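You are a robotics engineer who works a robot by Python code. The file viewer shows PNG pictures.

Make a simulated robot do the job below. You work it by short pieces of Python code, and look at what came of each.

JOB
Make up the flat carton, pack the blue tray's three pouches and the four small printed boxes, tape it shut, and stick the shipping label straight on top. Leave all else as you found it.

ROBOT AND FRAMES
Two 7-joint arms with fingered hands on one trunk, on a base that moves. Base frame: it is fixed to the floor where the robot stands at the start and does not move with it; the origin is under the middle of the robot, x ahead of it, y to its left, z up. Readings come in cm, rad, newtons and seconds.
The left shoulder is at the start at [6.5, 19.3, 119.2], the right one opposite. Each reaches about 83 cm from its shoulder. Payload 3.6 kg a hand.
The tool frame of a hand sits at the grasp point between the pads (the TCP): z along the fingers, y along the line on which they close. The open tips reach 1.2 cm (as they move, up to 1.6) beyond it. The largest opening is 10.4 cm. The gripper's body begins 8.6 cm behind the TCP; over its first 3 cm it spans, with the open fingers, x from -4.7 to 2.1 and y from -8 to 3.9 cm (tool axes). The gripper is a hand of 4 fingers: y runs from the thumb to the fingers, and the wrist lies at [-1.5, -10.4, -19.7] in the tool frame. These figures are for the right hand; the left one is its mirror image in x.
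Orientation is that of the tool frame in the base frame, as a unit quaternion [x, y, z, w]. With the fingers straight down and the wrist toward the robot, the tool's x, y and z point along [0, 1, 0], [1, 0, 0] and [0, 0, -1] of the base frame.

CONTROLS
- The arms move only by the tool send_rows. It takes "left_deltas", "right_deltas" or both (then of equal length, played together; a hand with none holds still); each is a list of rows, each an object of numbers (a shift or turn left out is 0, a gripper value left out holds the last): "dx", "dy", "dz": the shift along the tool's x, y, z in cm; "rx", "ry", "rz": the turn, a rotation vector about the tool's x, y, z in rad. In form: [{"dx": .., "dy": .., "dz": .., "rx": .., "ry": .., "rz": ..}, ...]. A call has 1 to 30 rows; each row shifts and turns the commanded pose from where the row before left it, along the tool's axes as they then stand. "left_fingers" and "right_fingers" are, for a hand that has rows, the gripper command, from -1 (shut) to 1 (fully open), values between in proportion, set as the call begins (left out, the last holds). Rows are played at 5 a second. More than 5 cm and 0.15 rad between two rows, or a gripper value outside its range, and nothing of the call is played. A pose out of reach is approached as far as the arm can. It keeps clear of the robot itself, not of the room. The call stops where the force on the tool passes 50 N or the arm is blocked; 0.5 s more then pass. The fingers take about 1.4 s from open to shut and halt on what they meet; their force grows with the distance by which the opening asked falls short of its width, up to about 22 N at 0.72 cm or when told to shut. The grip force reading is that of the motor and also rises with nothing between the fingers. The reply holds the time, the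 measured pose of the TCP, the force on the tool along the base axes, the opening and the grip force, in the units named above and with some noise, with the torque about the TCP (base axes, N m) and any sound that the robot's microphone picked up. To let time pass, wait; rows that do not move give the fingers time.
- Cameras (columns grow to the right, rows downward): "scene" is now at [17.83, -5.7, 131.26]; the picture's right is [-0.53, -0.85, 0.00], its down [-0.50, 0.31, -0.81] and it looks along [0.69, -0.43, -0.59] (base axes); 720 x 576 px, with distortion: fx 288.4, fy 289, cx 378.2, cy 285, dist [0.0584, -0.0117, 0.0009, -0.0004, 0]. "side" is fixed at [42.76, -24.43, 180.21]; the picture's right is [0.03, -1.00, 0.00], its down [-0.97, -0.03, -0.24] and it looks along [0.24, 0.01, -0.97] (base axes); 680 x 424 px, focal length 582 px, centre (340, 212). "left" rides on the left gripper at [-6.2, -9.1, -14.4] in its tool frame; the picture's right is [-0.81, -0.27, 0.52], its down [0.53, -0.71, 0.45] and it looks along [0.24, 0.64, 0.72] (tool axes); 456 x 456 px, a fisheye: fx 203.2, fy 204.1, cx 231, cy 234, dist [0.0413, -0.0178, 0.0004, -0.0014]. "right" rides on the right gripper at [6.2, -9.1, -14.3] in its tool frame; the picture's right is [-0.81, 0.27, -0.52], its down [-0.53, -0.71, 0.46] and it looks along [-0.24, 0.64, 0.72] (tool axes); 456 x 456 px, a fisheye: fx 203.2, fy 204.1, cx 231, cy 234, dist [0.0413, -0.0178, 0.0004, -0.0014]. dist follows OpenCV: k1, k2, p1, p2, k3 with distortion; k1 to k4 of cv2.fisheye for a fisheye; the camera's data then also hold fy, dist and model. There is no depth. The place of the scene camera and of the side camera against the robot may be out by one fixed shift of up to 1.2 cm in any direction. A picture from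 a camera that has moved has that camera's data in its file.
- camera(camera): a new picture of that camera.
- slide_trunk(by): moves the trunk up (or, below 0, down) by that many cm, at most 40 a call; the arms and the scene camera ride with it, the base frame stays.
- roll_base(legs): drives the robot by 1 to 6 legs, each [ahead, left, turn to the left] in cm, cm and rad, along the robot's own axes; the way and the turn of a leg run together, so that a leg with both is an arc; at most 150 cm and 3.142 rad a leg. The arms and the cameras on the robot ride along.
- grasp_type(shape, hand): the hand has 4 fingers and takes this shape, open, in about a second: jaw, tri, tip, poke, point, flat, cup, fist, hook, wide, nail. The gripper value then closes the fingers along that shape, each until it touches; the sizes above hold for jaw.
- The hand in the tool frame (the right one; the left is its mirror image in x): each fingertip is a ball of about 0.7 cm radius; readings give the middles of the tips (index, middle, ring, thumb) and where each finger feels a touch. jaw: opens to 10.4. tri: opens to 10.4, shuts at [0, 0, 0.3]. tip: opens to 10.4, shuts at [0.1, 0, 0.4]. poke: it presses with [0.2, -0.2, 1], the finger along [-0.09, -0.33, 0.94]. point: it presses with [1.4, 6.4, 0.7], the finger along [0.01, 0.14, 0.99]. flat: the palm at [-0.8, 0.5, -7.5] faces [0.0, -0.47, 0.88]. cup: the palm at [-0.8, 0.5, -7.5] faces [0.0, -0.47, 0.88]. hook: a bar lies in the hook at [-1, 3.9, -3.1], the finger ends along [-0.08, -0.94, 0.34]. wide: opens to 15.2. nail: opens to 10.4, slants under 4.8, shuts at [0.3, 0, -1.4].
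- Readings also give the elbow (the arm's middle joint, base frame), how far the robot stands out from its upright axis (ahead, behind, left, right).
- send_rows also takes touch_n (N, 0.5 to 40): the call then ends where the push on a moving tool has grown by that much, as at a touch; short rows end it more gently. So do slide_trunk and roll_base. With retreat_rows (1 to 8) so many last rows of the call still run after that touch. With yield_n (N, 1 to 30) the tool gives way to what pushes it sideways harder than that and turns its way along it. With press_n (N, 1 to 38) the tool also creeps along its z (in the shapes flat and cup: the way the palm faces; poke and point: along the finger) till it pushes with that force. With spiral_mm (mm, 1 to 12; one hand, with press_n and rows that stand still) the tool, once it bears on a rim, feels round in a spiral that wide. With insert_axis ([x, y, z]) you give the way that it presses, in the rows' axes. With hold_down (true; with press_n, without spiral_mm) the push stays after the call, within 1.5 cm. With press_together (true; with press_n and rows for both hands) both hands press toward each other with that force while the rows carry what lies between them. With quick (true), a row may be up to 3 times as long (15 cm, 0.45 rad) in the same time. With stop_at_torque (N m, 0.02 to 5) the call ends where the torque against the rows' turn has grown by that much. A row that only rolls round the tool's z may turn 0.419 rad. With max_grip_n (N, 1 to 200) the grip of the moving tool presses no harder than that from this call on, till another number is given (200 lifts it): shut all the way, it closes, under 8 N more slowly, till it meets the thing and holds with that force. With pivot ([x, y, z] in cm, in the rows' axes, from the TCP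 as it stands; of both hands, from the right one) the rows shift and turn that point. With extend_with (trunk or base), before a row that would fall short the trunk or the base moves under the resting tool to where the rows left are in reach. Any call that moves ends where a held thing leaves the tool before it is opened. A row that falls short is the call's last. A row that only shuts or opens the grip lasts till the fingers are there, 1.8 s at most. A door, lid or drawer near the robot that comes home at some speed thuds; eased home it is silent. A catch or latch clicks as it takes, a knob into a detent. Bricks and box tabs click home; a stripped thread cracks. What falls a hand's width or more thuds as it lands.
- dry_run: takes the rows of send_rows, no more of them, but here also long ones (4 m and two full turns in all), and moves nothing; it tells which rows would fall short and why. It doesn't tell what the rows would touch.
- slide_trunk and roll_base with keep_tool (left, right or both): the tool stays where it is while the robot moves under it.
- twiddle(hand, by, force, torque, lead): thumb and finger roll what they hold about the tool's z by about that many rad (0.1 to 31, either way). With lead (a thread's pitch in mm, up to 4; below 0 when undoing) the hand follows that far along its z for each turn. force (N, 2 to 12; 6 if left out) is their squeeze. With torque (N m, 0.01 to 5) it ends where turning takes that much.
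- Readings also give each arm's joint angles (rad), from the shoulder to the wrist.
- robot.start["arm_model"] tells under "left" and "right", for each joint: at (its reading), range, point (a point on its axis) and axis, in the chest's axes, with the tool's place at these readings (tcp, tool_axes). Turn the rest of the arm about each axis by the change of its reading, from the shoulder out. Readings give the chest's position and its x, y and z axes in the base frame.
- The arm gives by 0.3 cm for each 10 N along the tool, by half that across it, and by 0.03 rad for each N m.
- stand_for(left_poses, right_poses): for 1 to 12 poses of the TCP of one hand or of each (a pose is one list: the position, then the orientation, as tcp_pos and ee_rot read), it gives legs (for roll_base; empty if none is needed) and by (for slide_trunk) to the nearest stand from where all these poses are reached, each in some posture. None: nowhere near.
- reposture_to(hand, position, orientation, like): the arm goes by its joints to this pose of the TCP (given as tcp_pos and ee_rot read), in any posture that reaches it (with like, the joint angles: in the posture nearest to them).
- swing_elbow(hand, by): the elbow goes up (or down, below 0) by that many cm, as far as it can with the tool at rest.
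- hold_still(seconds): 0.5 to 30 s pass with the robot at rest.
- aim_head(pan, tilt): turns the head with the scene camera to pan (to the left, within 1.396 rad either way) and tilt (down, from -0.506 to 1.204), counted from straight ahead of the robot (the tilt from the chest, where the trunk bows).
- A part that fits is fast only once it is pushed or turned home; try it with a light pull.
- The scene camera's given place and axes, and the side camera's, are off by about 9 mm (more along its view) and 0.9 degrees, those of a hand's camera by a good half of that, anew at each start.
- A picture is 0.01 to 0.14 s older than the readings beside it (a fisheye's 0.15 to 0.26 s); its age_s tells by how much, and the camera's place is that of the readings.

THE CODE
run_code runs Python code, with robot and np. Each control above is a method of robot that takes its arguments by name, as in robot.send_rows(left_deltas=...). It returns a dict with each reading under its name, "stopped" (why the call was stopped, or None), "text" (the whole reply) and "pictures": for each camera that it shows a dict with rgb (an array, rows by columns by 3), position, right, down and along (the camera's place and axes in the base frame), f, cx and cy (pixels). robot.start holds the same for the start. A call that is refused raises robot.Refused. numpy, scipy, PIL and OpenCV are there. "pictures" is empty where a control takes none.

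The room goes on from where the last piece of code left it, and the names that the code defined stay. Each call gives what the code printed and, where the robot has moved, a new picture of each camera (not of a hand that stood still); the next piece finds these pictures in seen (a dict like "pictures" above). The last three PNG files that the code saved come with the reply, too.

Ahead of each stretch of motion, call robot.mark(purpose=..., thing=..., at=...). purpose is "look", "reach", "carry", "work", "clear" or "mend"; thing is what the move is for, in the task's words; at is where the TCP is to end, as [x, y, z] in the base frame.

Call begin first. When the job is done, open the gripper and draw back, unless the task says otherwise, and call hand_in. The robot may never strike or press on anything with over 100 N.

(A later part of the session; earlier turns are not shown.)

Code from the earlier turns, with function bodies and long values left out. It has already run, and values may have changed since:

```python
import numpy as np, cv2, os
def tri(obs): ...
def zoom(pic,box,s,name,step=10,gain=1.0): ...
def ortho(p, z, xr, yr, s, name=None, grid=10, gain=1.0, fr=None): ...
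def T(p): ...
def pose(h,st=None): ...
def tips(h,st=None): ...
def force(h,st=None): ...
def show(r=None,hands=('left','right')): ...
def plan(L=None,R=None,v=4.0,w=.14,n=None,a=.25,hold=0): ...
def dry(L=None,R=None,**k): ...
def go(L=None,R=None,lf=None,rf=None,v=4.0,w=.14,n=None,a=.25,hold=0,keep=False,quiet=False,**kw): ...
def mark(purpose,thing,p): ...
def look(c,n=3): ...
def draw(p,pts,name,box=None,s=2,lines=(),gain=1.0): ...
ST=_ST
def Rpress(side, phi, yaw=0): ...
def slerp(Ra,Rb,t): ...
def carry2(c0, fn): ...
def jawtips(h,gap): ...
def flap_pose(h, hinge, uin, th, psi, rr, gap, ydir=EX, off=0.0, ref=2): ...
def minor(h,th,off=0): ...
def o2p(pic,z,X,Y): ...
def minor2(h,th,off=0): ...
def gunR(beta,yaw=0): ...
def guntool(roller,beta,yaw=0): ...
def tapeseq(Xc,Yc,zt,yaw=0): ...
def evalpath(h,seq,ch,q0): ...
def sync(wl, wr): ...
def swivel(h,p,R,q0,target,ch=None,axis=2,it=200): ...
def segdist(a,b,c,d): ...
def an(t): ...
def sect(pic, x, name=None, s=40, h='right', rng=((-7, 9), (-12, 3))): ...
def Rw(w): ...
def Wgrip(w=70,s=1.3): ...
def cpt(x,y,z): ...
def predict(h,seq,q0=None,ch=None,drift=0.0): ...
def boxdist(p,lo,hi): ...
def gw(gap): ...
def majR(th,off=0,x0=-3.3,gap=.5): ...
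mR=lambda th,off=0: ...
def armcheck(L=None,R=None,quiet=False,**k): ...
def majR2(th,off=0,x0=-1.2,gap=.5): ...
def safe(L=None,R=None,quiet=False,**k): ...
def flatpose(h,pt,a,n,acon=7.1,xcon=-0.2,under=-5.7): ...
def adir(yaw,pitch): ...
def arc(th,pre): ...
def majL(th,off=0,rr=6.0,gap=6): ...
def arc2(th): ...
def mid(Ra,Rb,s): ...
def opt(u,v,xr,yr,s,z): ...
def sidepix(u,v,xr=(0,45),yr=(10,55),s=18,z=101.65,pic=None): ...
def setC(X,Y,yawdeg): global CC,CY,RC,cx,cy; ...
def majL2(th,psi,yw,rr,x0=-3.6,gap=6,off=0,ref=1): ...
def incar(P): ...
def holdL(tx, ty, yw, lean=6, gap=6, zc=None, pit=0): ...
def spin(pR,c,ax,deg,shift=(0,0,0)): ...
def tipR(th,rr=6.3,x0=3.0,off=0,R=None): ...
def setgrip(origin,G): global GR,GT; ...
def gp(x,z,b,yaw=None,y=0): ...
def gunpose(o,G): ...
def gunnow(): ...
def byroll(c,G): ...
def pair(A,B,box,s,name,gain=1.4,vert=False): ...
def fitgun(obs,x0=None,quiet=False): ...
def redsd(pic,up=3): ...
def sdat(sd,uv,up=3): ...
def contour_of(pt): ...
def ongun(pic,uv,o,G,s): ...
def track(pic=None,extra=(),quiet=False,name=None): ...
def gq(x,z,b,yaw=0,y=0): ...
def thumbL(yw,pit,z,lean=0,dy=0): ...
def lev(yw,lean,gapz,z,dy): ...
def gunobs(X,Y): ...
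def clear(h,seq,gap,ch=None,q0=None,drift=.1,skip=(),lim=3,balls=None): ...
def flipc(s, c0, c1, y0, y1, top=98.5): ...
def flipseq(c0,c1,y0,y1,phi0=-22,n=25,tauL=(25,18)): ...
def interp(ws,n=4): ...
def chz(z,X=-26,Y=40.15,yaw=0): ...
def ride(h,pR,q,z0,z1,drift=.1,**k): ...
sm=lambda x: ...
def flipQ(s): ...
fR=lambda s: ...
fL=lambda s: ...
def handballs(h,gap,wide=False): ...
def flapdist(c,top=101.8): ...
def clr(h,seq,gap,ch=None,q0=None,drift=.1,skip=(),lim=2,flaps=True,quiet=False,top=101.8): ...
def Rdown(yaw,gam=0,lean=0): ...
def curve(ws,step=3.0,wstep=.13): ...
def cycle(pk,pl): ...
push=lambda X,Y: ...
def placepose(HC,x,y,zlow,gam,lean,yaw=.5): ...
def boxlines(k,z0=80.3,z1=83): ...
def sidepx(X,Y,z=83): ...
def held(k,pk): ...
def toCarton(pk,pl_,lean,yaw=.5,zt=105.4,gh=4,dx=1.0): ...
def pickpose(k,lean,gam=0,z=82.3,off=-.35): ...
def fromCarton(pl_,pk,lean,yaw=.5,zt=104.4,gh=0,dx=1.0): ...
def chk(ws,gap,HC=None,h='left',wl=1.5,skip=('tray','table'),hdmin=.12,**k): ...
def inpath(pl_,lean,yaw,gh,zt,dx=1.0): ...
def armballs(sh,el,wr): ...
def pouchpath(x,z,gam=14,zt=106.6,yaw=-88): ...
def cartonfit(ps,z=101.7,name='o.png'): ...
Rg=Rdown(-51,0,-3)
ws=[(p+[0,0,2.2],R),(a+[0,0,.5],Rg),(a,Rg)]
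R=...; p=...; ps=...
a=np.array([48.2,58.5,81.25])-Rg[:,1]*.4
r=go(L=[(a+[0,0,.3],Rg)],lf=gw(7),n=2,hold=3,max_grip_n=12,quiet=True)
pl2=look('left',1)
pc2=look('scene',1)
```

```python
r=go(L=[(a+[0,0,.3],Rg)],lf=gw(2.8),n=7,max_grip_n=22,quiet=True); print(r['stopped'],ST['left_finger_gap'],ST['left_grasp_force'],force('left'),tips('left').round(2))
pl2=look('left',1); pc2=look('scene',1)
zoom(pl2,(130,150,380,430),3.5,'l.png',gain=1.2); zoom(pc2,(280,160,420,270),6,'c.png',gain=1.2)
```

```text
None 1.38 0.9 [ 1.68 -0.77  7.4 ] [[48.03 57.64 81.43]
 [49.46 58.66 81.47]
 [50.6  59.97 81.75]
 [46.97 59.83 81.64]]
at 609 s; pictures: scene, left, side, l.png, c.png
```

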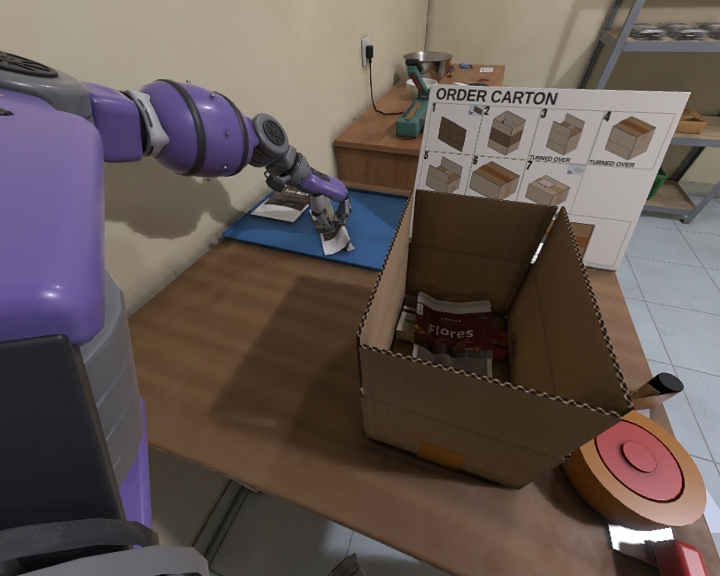

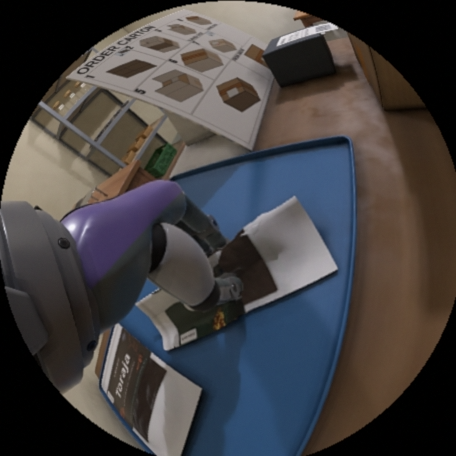

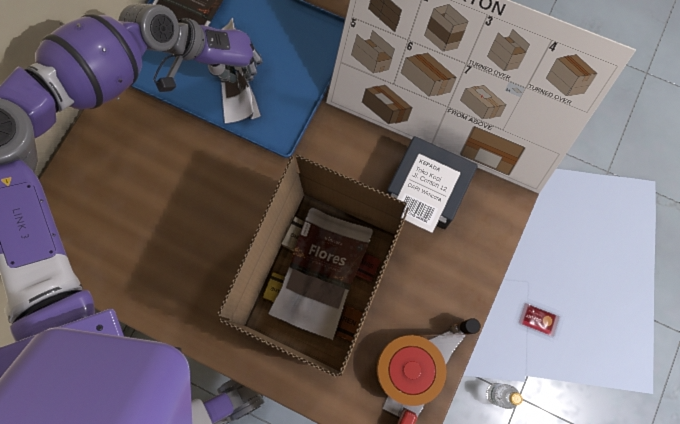

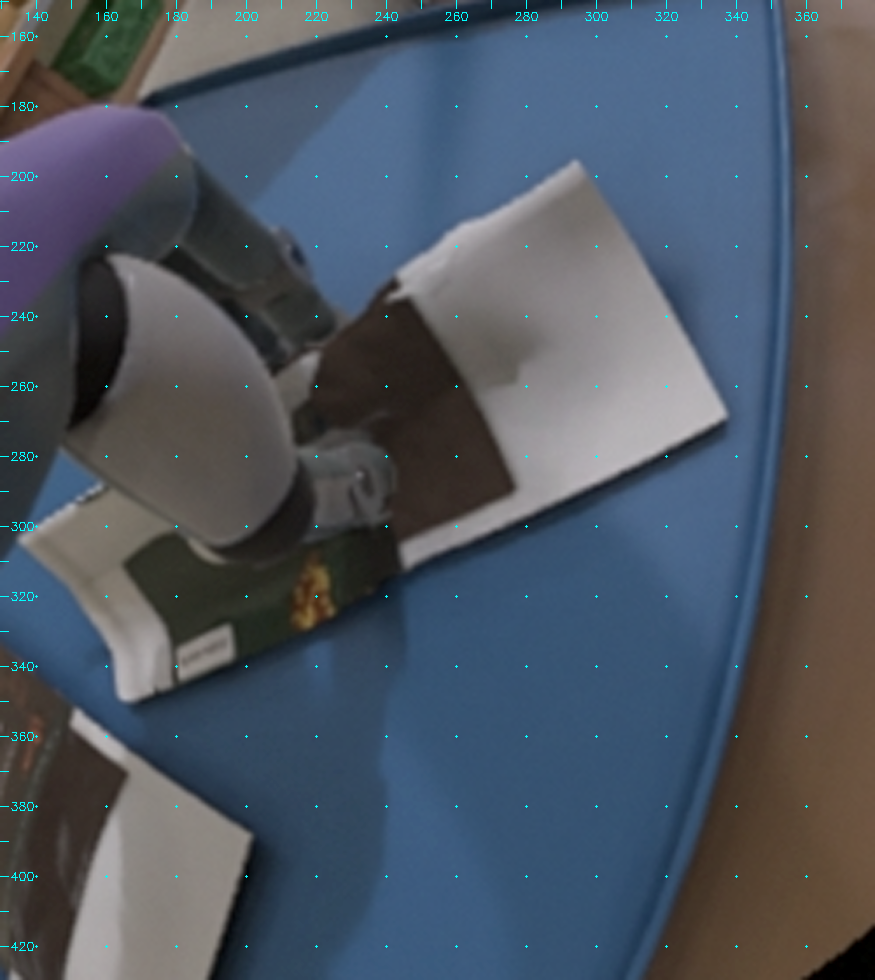

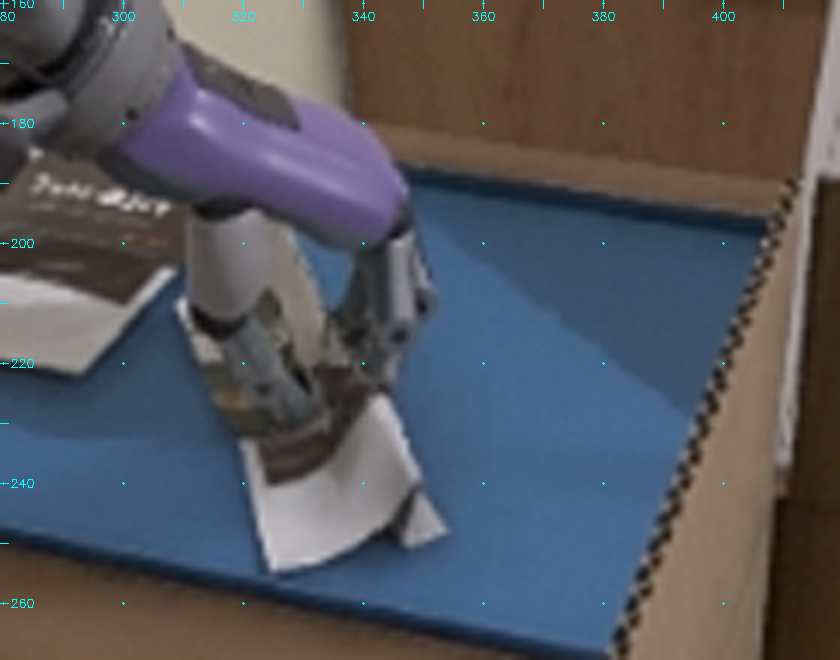

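```python
r=go(L=[(a+[0,0,.45],Rg)],lf=-1,n=4,max_grip_n=14,quiet=True); print(r['stopped'],ST['left_finger_gap'],ST['left_grasp_force'],force('left'))
mark('carry','Gayo pouch',cpt(0,0,89))
r=go(L=[(a+[0,0,2.2],Rg),(a+[-2,-2,9],Rg)],v=1.6,quiet=True); print(r['stopped'],ST['left_finger_gap'],ST['left_grasp_force'],force('left'))
pl2=look('left',1); pc2=look('scene',1)
zoom(pl2,(100,150,380,430),3.2,'l.png',gain=1.2); zoom(pc2,(270,140,420,270),6,'c.png',gain=1.2)
```

```text
None 0.45 13.9 [-0.95 -0.33 10.4 ]
None 0.0 13.8 [-0.08  0.18 -0.5 ]
at 614 s; pictures: scene, left, side, l.png, c.png
```

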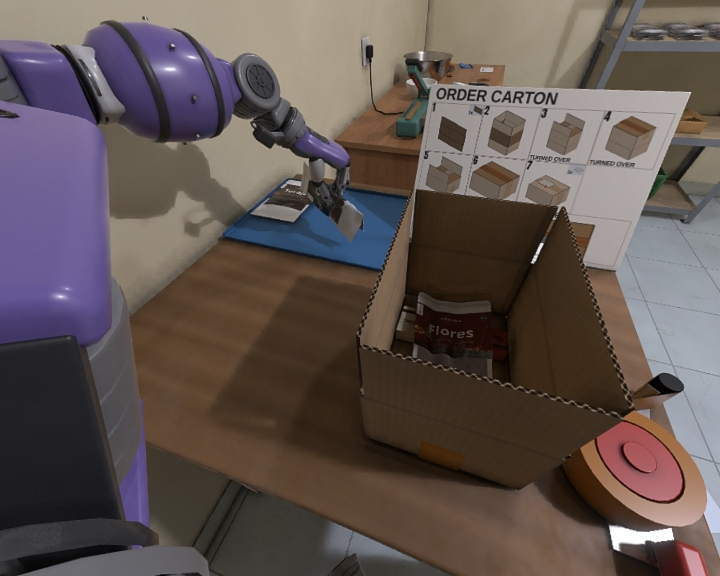

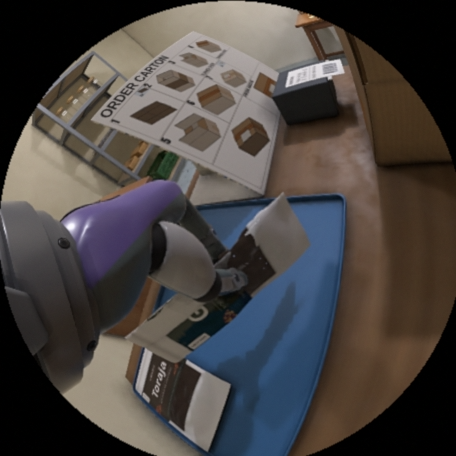

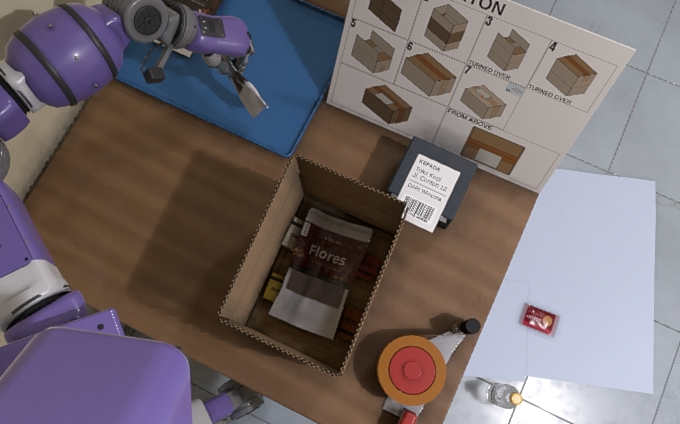

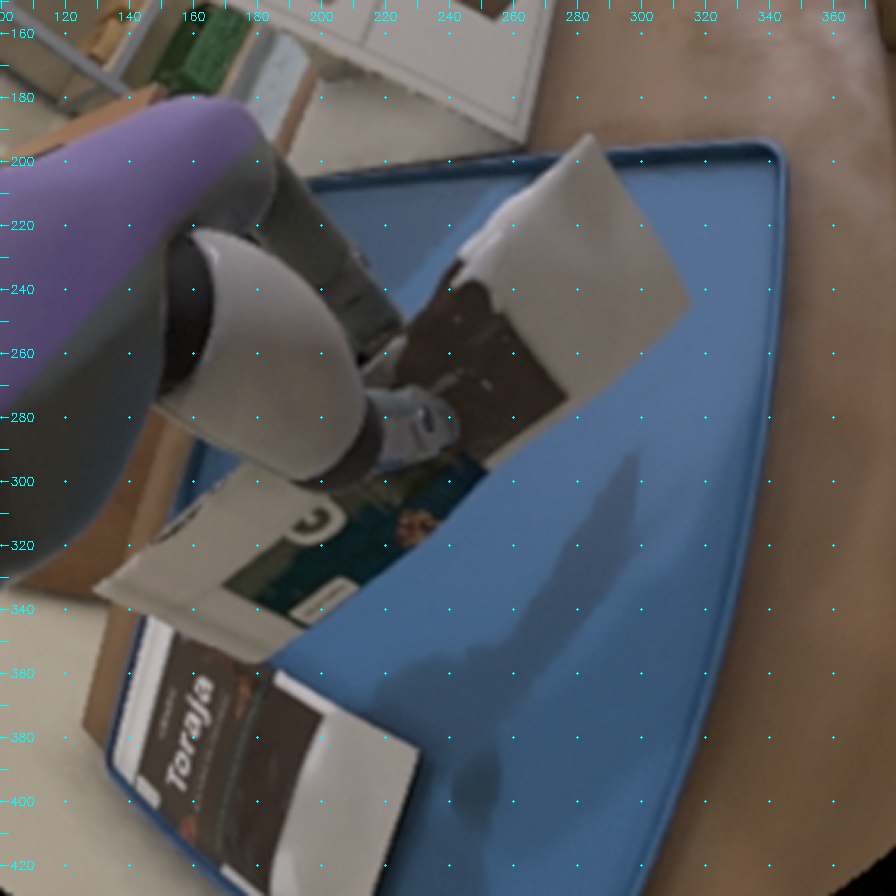

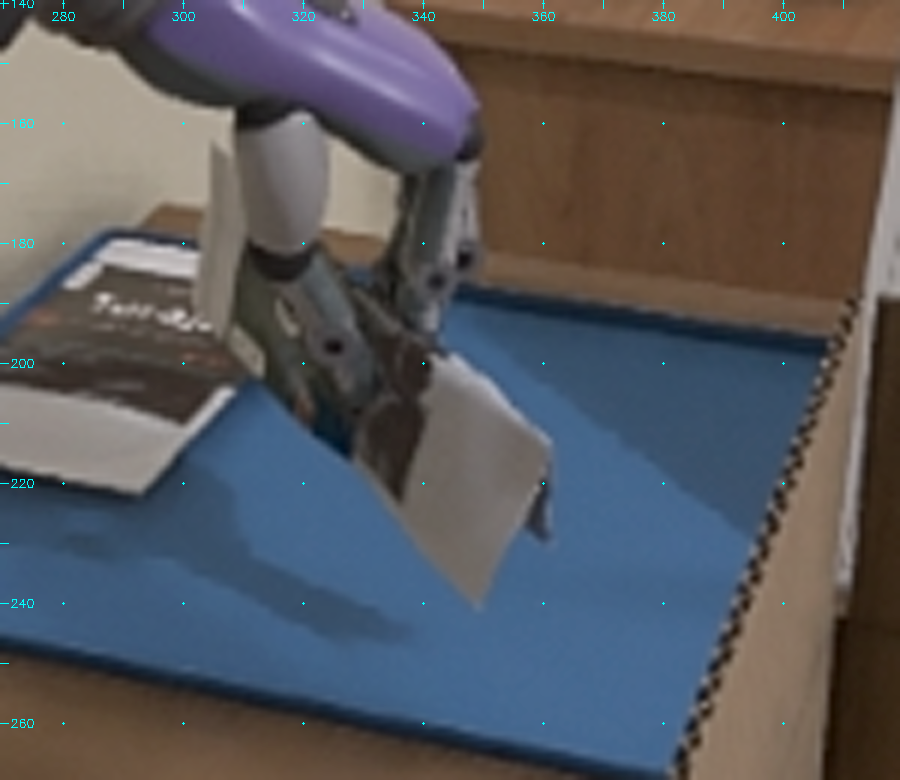

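```python
p,R=pose('left'); HP=[]
for nm,a_,b_ in [('neartop',(284,192),(361,214)),('nearbot',(315,243),(349,241)),('fartop',(131,334),(305,164)),('farbot',(182,357),(303,192))]:
    X,e=tri([(pl2,a_),(pc2,b_)]); HP.append((X-p)@R); print(nm,HP[-1].round(1),e)
HP=np.array(HP); ax=(HP[2]+HP[3]-HP[0]-HP[1])/2; print('axis yaw',np.degrees(np.arctan2(-ax[1],ax[0])),'pitch',np.degrees(np.arctan2(ax[2],ax[0])),HP.mean(0))
```

```text
neartop [-8.   3.  -1.4] [0.08, 0.08]
nearbot [-8.2  0.3  4.3] [0.12, 0.12]
fartop [ 6.3 -4.  -5.4] [0.06, 0.06]
farbot [ 7.9 -5.2  1.4] [0.19, 0.19]
axis yaw 22.182431368729727 pitch -12.84395817650925 [-0.5  -1.49 -0.25]
at 614 s; pictures: none, as the robot has not moved
```

```python
HP2=np.r_[HP*[1.08,1,1],HP*[1.08,1,1]+[0,1.5,0]]
def putp(z,yaw,gam,lean,x=0,y=0):
    R=Rdown(yaw,gam,lean); c=R@HP.mean(0); return cpt(x,y,z)-c*[1,1,0],R
p,R=pose('left')
ws=[(np.array([43,51,100]),Rdown(-68,2,0)),(np.array([34,42,106.8]),Rdown(-90,3,6)),putp(106.8,-104,4,9,.8,1),putp(101,-106,5,10),putp(94,-106,9,10),putp(88.3,-106,11,10)]
ok=chk(ws[:4],1,HP2,v=4.4); print(ok); print(chk(ws,5.5,HP2,v=4.4))
if ok:
    r=go(L=ws[:4],v=4.4,quiet=True); print(r['stopped'],T(np.array(ST['left_elbow'])).round(1),np.round(ST['left_joint angles'],2),ST['left_grasp_force'],[k for k in r if 'leant' in k])
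    if not r['stopped']:
        rows,seq=plan(L=ws[4:],v=3); b=clr('left',seq['left'],5.5,drift=0,lim=4,skip=('tray','table'))[1]
        if b['carton:arm'][0]>1.3 and b['carton:hand'][0]>1.3 and dry(L=ws[4:],quiet=True,v=3):
            r=go(L=ws[4:],v=3,quiet=True); print(r['stopped'],[k for k in r if 'leant' in k])
show(hands=('left',))
```

```text
left err 0.00 marg 0.34 6 {'wall': (5.2, 'elbow', 0)} elbow [ 24.  60. 110.]
  held-flap 1.73 10   rows 18 arm-wall 5.2
True
left err 0.00 marg 0.35 6 {'wall': (5.2, 'elbow', 0), 'carton:hand': (0.1, 'k3', 21), 'carton:arm': (1.2, 'fore', 21)} elbow [ 23.  60. 107.]
  held-flap 1.69 10   rows 22 arm-wall 5.2
True
None [ 23.5  60.1 110. ] [ 1.86  1.25 -0.93  2.09  2.02 -1.46 -0.24] 14.0 []
left err 0.00 marg 0.38 4 {'carton:hand': (0.1, 'k3', 5), 'carton:arm': (1.3, 'fore', 5)} elbow [ 23.  60. 107.]
left p [ 20.59  26.63 101.17] z [-0.15  0.13 -0.98] y [-0.29 -0.95 -0.08] F [ 0.49 -0.1  -0.9 ] M [-0.01  0.03  0.02] gap 0.0 grip 14.0
    q [ 1.86  1.25 -0.93  2.09  2.02 -1.46 -0.24] elbow [ 23.49  60.09 110.04]
at 624 s; pictures: scene, left, side
```

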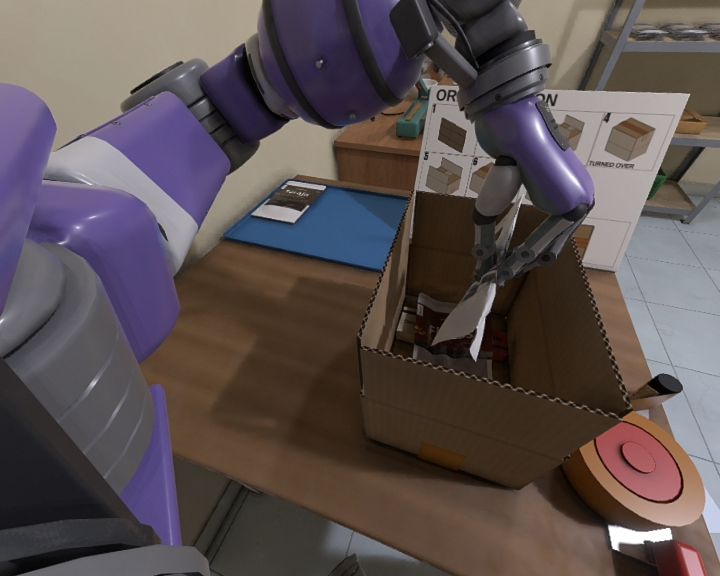

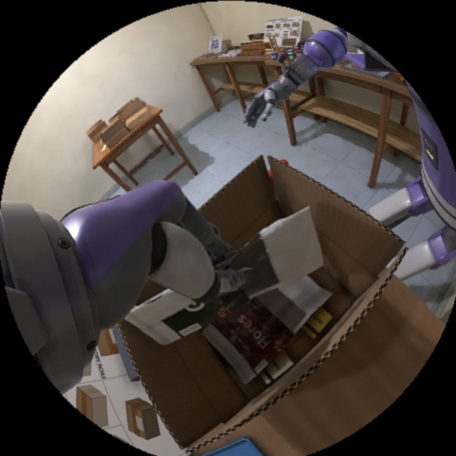

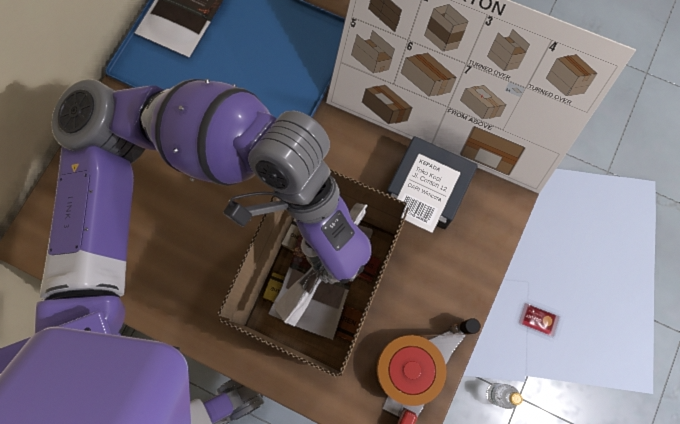

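```python
best=None
for y in (.4,.8,1.2):
  for gam in (11,14):
    w=[putp(94,-106,gam-2,10,0,y),putp(88.6,-106,gam,10,0,y)]
    b=clr('left',interp([pose('left')]+w,2),4.6,drift=0,quiet=True,skip=('tray','table'))[1]
    s=min(b['carton:hand'][0],b['carton:arm'][0]-.3); print(y,gam,b['carton:hand'],b['carton:arm'])
    if best is None or s>best[0]: best=(s,w)
if best[0]>.8 and dry(L=best[1],quiet=True,v=3):
    r=go(L=best[1],v=3,quiet=True); print(r['stopped'],[k for k in r if 'leant' in k],force('left'))
    if not r['stopped']:
        mark('clear','Gayo pouch',cpt(0,0,101))
        r=go(L=[best[1][1]],lf=gw(4.6),n=5,quiet=True); print(r['stopped'],ST['left_finger_gap'])
        r=go(L=[putp(97,-104,8,8,0,.8)],v=3,quiet=True); print(r['stopped'],[k for k in r if 'leant' in k])
show(hands=('left',))
```

```text
0.4 11 (0.7, 'k3', 0) (1.8, 'fore', 3)
0.4 14 (0.7, 'k3', 0) (1.2, 'fore', 3)
0.8 11 (0.9, 'k3', 0) (2.1, 'fore', 3)
0.8 14 (0.9, 'k3', 0) (1.5, 'fore', 3)
1.2 11 (1.1, 'k3', 0) (2.4, 'fore', 3)
1.2 14 (1.1, 'k3', 0) (1.8, 'fore', 3)
None [] [ 0.89 -0.03 -0.9 ]
None 4.63
None []
left p [20.56 27.36 97.16] z [-0.09  0.17 -0.98] y [-0.25 -0.96 -0.14] F [ 0.62 -0.15 -0.2 ] M [-0.01  0.02 -0.02] gap 4.63 grip 0.2
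    q [ 1.81  1.31 -0.99  2.18  1.91 -1.39 -0.22] elbow [ 22.81  61.44 109.68]
at 630 s; pictures: scene, left, side
```

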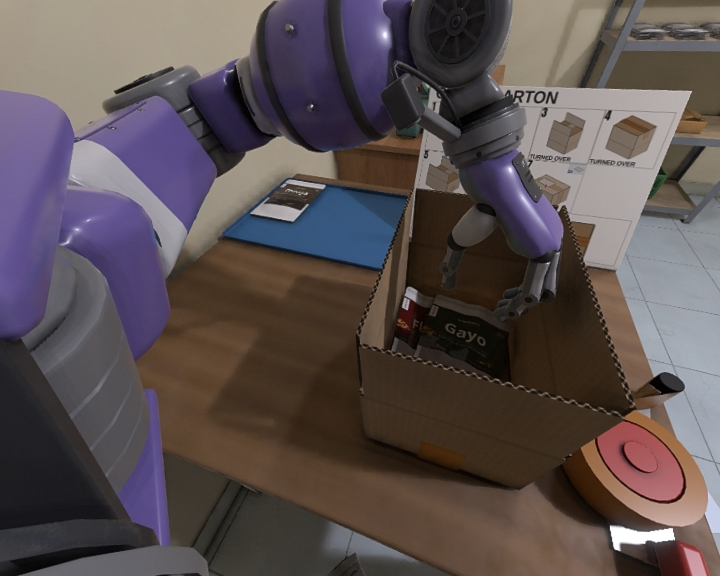

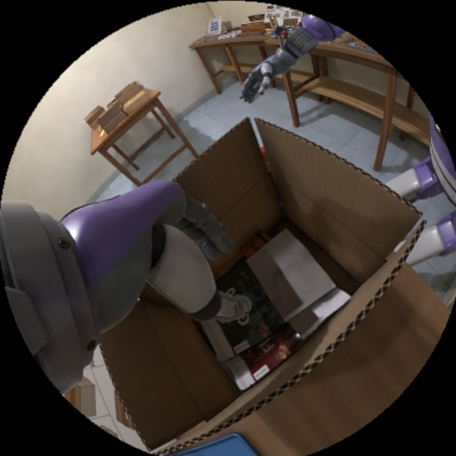

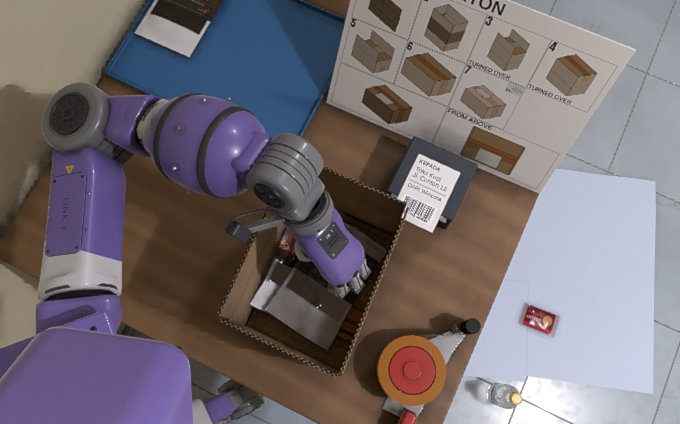

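```python
ps=look('side'); cartonfit(ps); ortho(ps,81.3,(36,70),(38,84),22,'o2.png',grid=2,gain=1.3)
Rt=Rdown(-8,-4,-10); a=np.array([53.2,75.0,81.9]); Rb=Rdown(-25,-1,-8); b=np.array([48.6,59.5,81.9])
ws=[(cpt(.5,0,104.6),Rdown(-98,4,6)),(np.array([33,43,104.6]),Rdown(-75,2,0)),(np.array([46,60,96]),Rdown(-35,-2,-8)),(a+[0,0,2.2],Rt)]
w2=[(a,Rt),(np.array([50.2,73.2,81.9]),Rt),(np.array([48.7,67,81.9]),mid(Rt,Rb,.5)),(b,Rb)]
print(chk(ws+w2,3,None,v=4.4))
rows,seq=plan(L=ws+w2,v=4.4); pr_=predict('left',seq['left']); print([x[2].round().astype(int).tolist() for x in pr_])
```

```text
left err 0.01 marg 0.34 4 {'wall': (2.5, 'fore', 21), 'carton:hand': (1.8, 'k3', 0)} elbow [ 13.  71. 113.]
  rows 32 arm-wall 2.5
False
[[23, 61, 110], [23, 61, 110], [23, 61, 111], [23, 61, 111], [22, 62, 112], [21, 64, 112], [20, 66, 112], [17, 68, 113], [15, 70, 113], [13, 71, 114], [12, 72, 114], [11, 72, 114], [10, 73, 115], [9, 73, 115], [9, 73, 115], [9, 74, 115], [8, 74, 115], [9, 73, 115], [9, 73, 115], [10, 73, 114], [12, 72, 113], [13, 71, 113], [14, 71, 112], [15, 70, 111], [12, 72, 113], [12, 72, 114], [12, 72, 114], [12, 72, 114], [12, 72, 114], [13, 72, 113], [13, 71, 113], [13, 71, 113]]
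at 630 s; pictures: scene, side, o.png, o2.png
```

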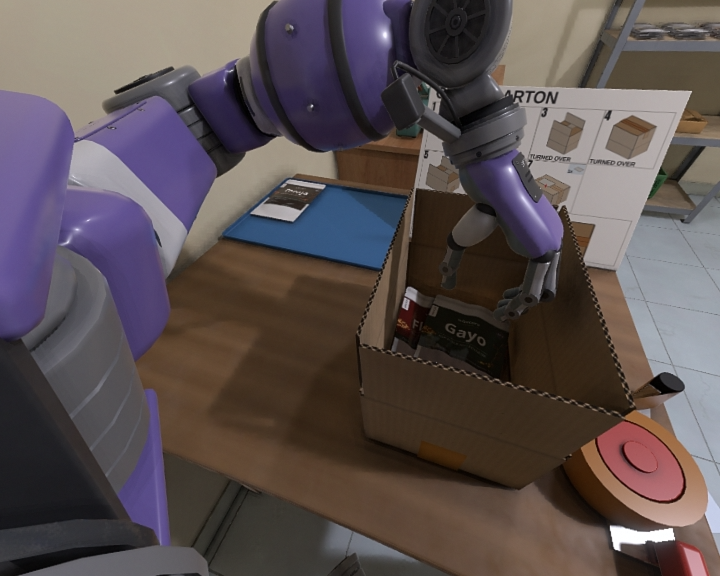

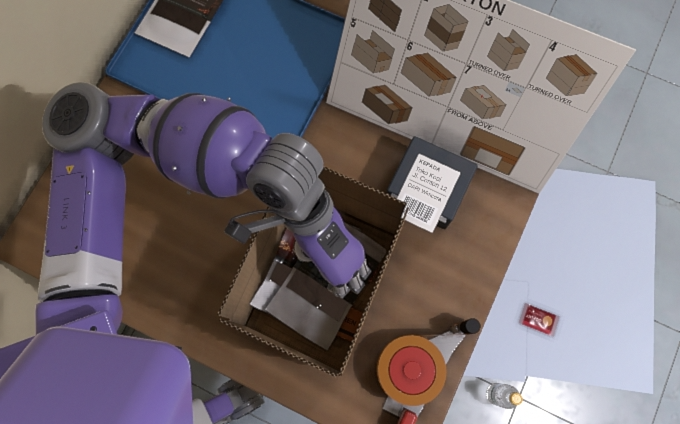

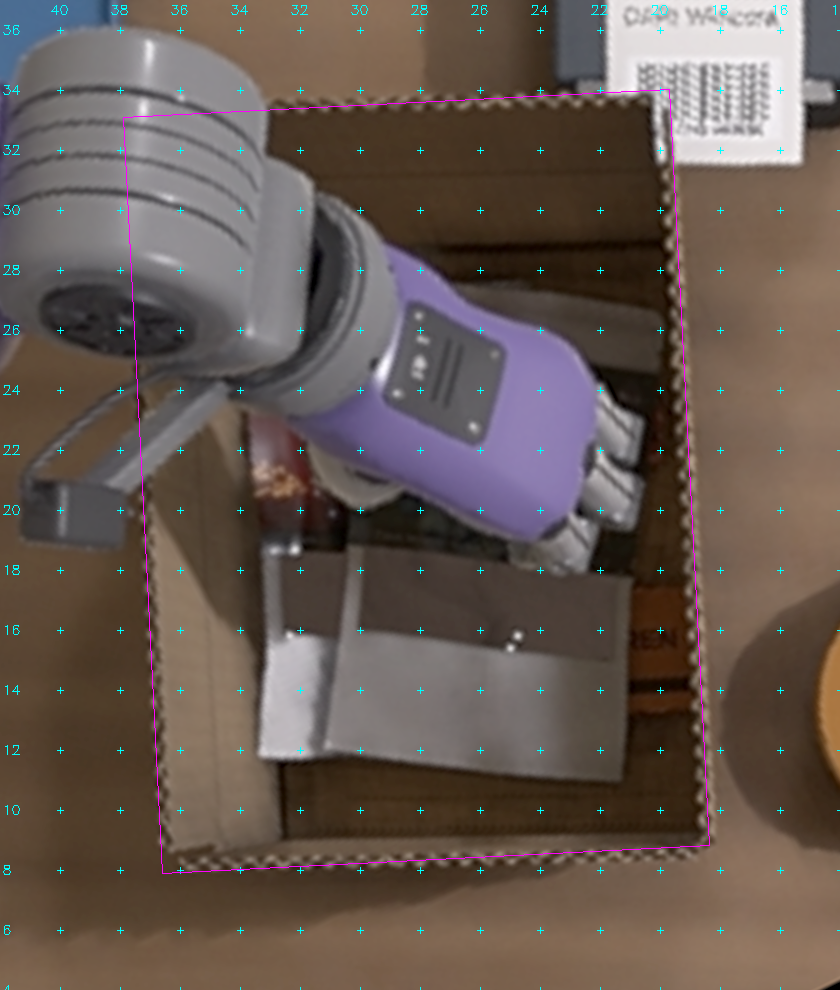

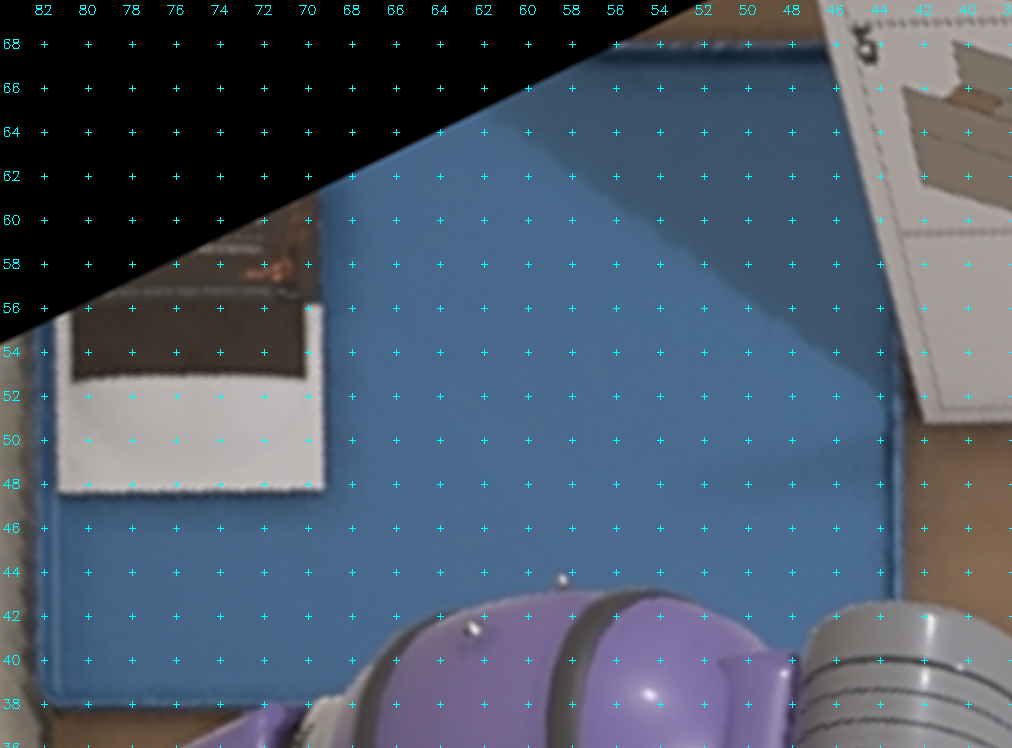

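```python
Rt=Rdown(-10,-2,-22); a=np.array([53.4,75.0,81.85]); Rb=Rdown(-40,-1,-14); b=np.array([49.0,59.5,81.85])
ws=[(cpt(.5,0,104.6),Rdown(-98,4,6)),(np.array([34,40,104.8]),Rdown(-88,3,2)),(np.array([46.5,52,99]),Rdown(-66,2,-8)),(np.array([53,66,90]),Rdown(-30,0,-18)),(a+[0,0,2.2],Rt)]
w2=[(a,Rt),(np.array([50.8,73.2,81.85]),Rdown(-14,0,-22)),(np.array([49.4,67,81.85]),mid(Rt,Rb,.55)),(b,Rb)]
print(chk(ws+w2,3,None,v=4.4))
rows,seq=plan(L=ws+w2,v=4.4); pr_=predict('left',seq['left']); print([x[2].round().astype(int).tolist() for x in pr_])
print((a+jawtips('left',3)@Rt.T).round(2))
```

```text
left err 0.01 marg 0.34 4 {'wall': (4.9, 'fore', 23), 'carton:hand': (1.8, 'k3', 0)} elbow [ 13.  71. 114.]
  rows 33 arm-wall 4.9
True
[[23, 61, 110], [23, 61, 110], [23, 61, 111], [23, 61, 111], [22, 62, 111], [22, 63, 112], [20, 65, 112], [19, 66, 112], [18, 67, 113], [17, 68, 113], [17, 68, 113], [16, 69, 113], [16, 69, 113], [15, 70, 113], [15, 70, 113], [14, 70, 113], [14, 71, 114], [14, 71, 114], [14, 71, 114], [14, 71, 114], [13, 71, 114], [13, 71, 114], [14, 71, 114], [14, 71, 113], [15, 70, 112], [13, 71, 114], [13, 71, 114], [12, 72, 115], [13, 71, 114], [13, 71, 114], [13, 71, 114], [13, 71, 114], [13, 71, 114]]
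[[55.5  74.18 81.35]
 [55.78 75.74 81.96]
 [56.1  77.06 82.95]
 [51.17 75.53 81.52]]
at 630 s; pictures: scene, side
```

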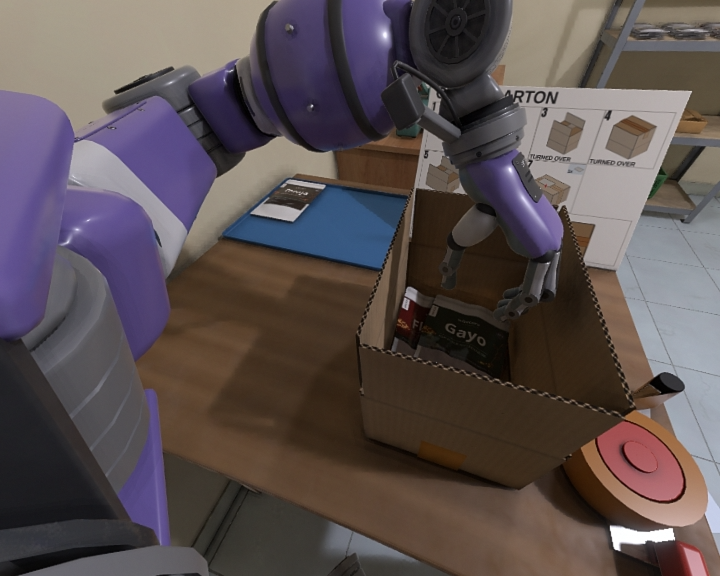

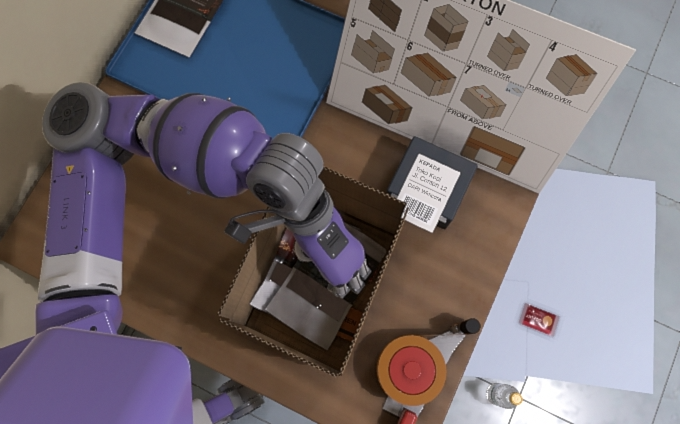

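```python
w2=[(np.r_[p_[:2],81.98],R_) for p_,R_ in w2]
mark('reach','Toraja pouch',w2[0][0])
r=go(L=ws[:3],v=4.4,lf=gw(3),quiet=True); print(r['stopped'],T(np.array(ST['left_elbow'])).round(1),[k for k in r if 'leant' in k])
if not r['stopped'] and chk(ws[3:]+w2,3,None,v=4.4):
    r=go(L=ws[3:],v=4.0,quiet=True); print(r['stopped'],T(np.array(ST['left_elbow'])).round(1),[k for k in r if 'leant' in k])
    if not r['stopped']:
        r=go(L=w2[:1],v=.8,quiet=True); print(r['stopped'],force('left'),tips('left')[:,2].round(2))
        if not r['stopped'] and force('left')[2]<8:
            mark('work','Toraja pouch',w2[-1][0])
            r=go(L=w2[1:],v=1.8,quiet=True); print(r['stopped'],force('left'),T(np.array(ST['left_elbow'])).round(1))
show(hands=('left',))
ps=look('side'); pl2=look('left')
ortho(ps,81.3,(36,70),(38,84),22,'o2.png',grid=2,gain=1.3); ortho(pl2,81.3,(36,70),(38,84),22,'o1.png',grid=2,gain=1.3);
```

```text
None [ 14.7  70.  113.4] []
left err 0.01 marg 0.73 2 {'wall': (5.0, 'fore', 8)} elbow [ 14.  71. 114.]
  rows 17 arm-wall 5.0
None [ 14.2  70.  113.6] []
None [-0.42 -0.52  2.1 ] [81.55 82.13 83.27 81.73]
None [ 0.4  -0.15  2.  ] [ 14.   70.7 113.9]
left p [48.98 59.52 81.84] z [ 0.16  0.17 -0.97] y [ 0.76 -0.65  0.02] F [ 0.4  -0.15  2.  ] M [-0.   -0.01 -0.03] gap 2.58 grip 0.9
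    q [ 1.45  1.78 -1.39  1.51  1.81 -0.4  -0.45] elbow [ 13.98  70.69 113.88]
at 640 s; pictures: scene, left, side, o2.png, o1.png
```

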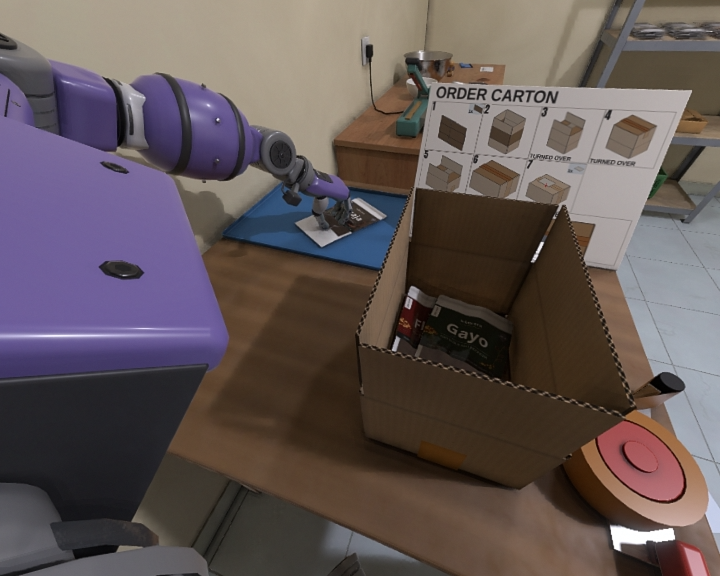

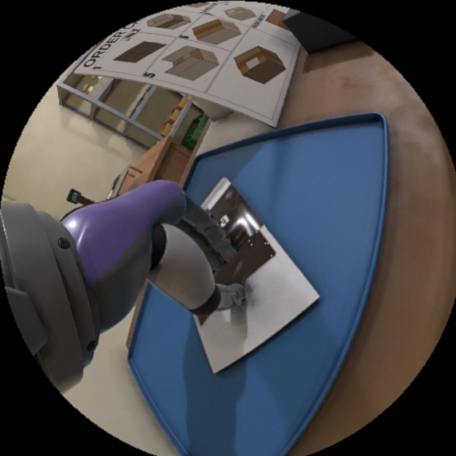

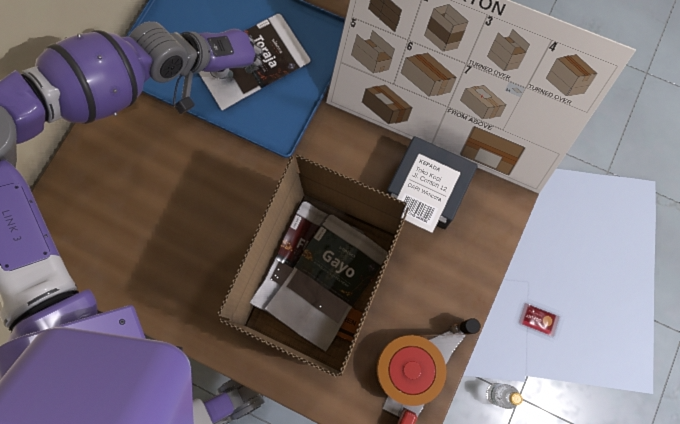

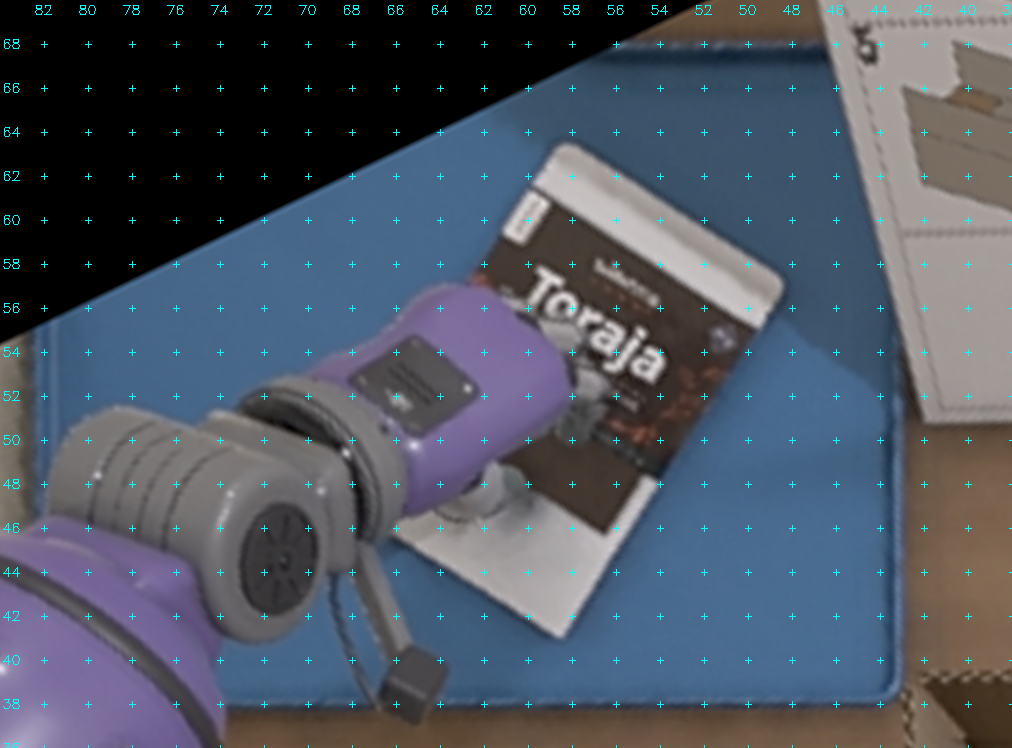

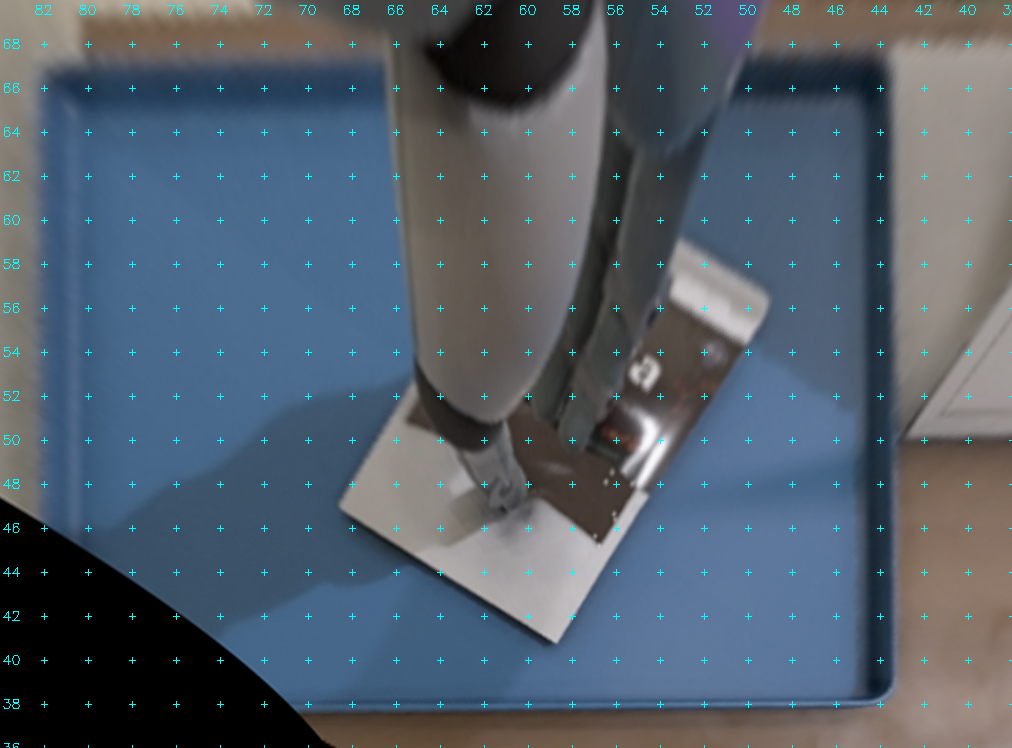

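```python
Rc=Rdown(-2,-1,-10); c=np.array([47.6,54.3,81.95])
w3=[(np.array([48.6,56.8,81.95]),mid(Rb,Rc,.5)),(c,Rc)]
ok=chk(w3,3,None,v=1.5,w=.1)
rows,seq=plan(L=w3,v=1.5,w=.1); pr_=predict('left',seq['left']); print([x[2].round().astype(int).tolist() for x in pr_])
if ok:
    r=go(L=w3,v=1.5,w=.1,quiet=True); print(r['stopped'],force('left'),T(np.array(ST['left_elbow'])).round(1))
    ps=look('side'); pl2=look('left')
    ortho(ps,81.3,(36,70),(38,84),22,'o2.png',grid=2,gain=1.3); ortho(pl2,81.3,(36,70),(38,84),22,'o1.png',grid=2,gain=1.3);
```

```text
left err 0.01 marg 0.74 4 {'wall': (6.3, 'elbow', 0)} elbow [ 16.  69. 112.]
  rows 9 arm-wall 6.3
[[14, 71, 114], [14, 71, 114], [14, 71, 114], [14, 70, 114], [15, 70, 114], [15, 70, 113], [15, 70, 113], [16, 70, 113], [16, 69, 112]]
None [-0.69  0.78  1.2 ] [ 15.6  69.5 112.8]
at 642 s; pictures: scene, left, side, o2.png, o1.png
```

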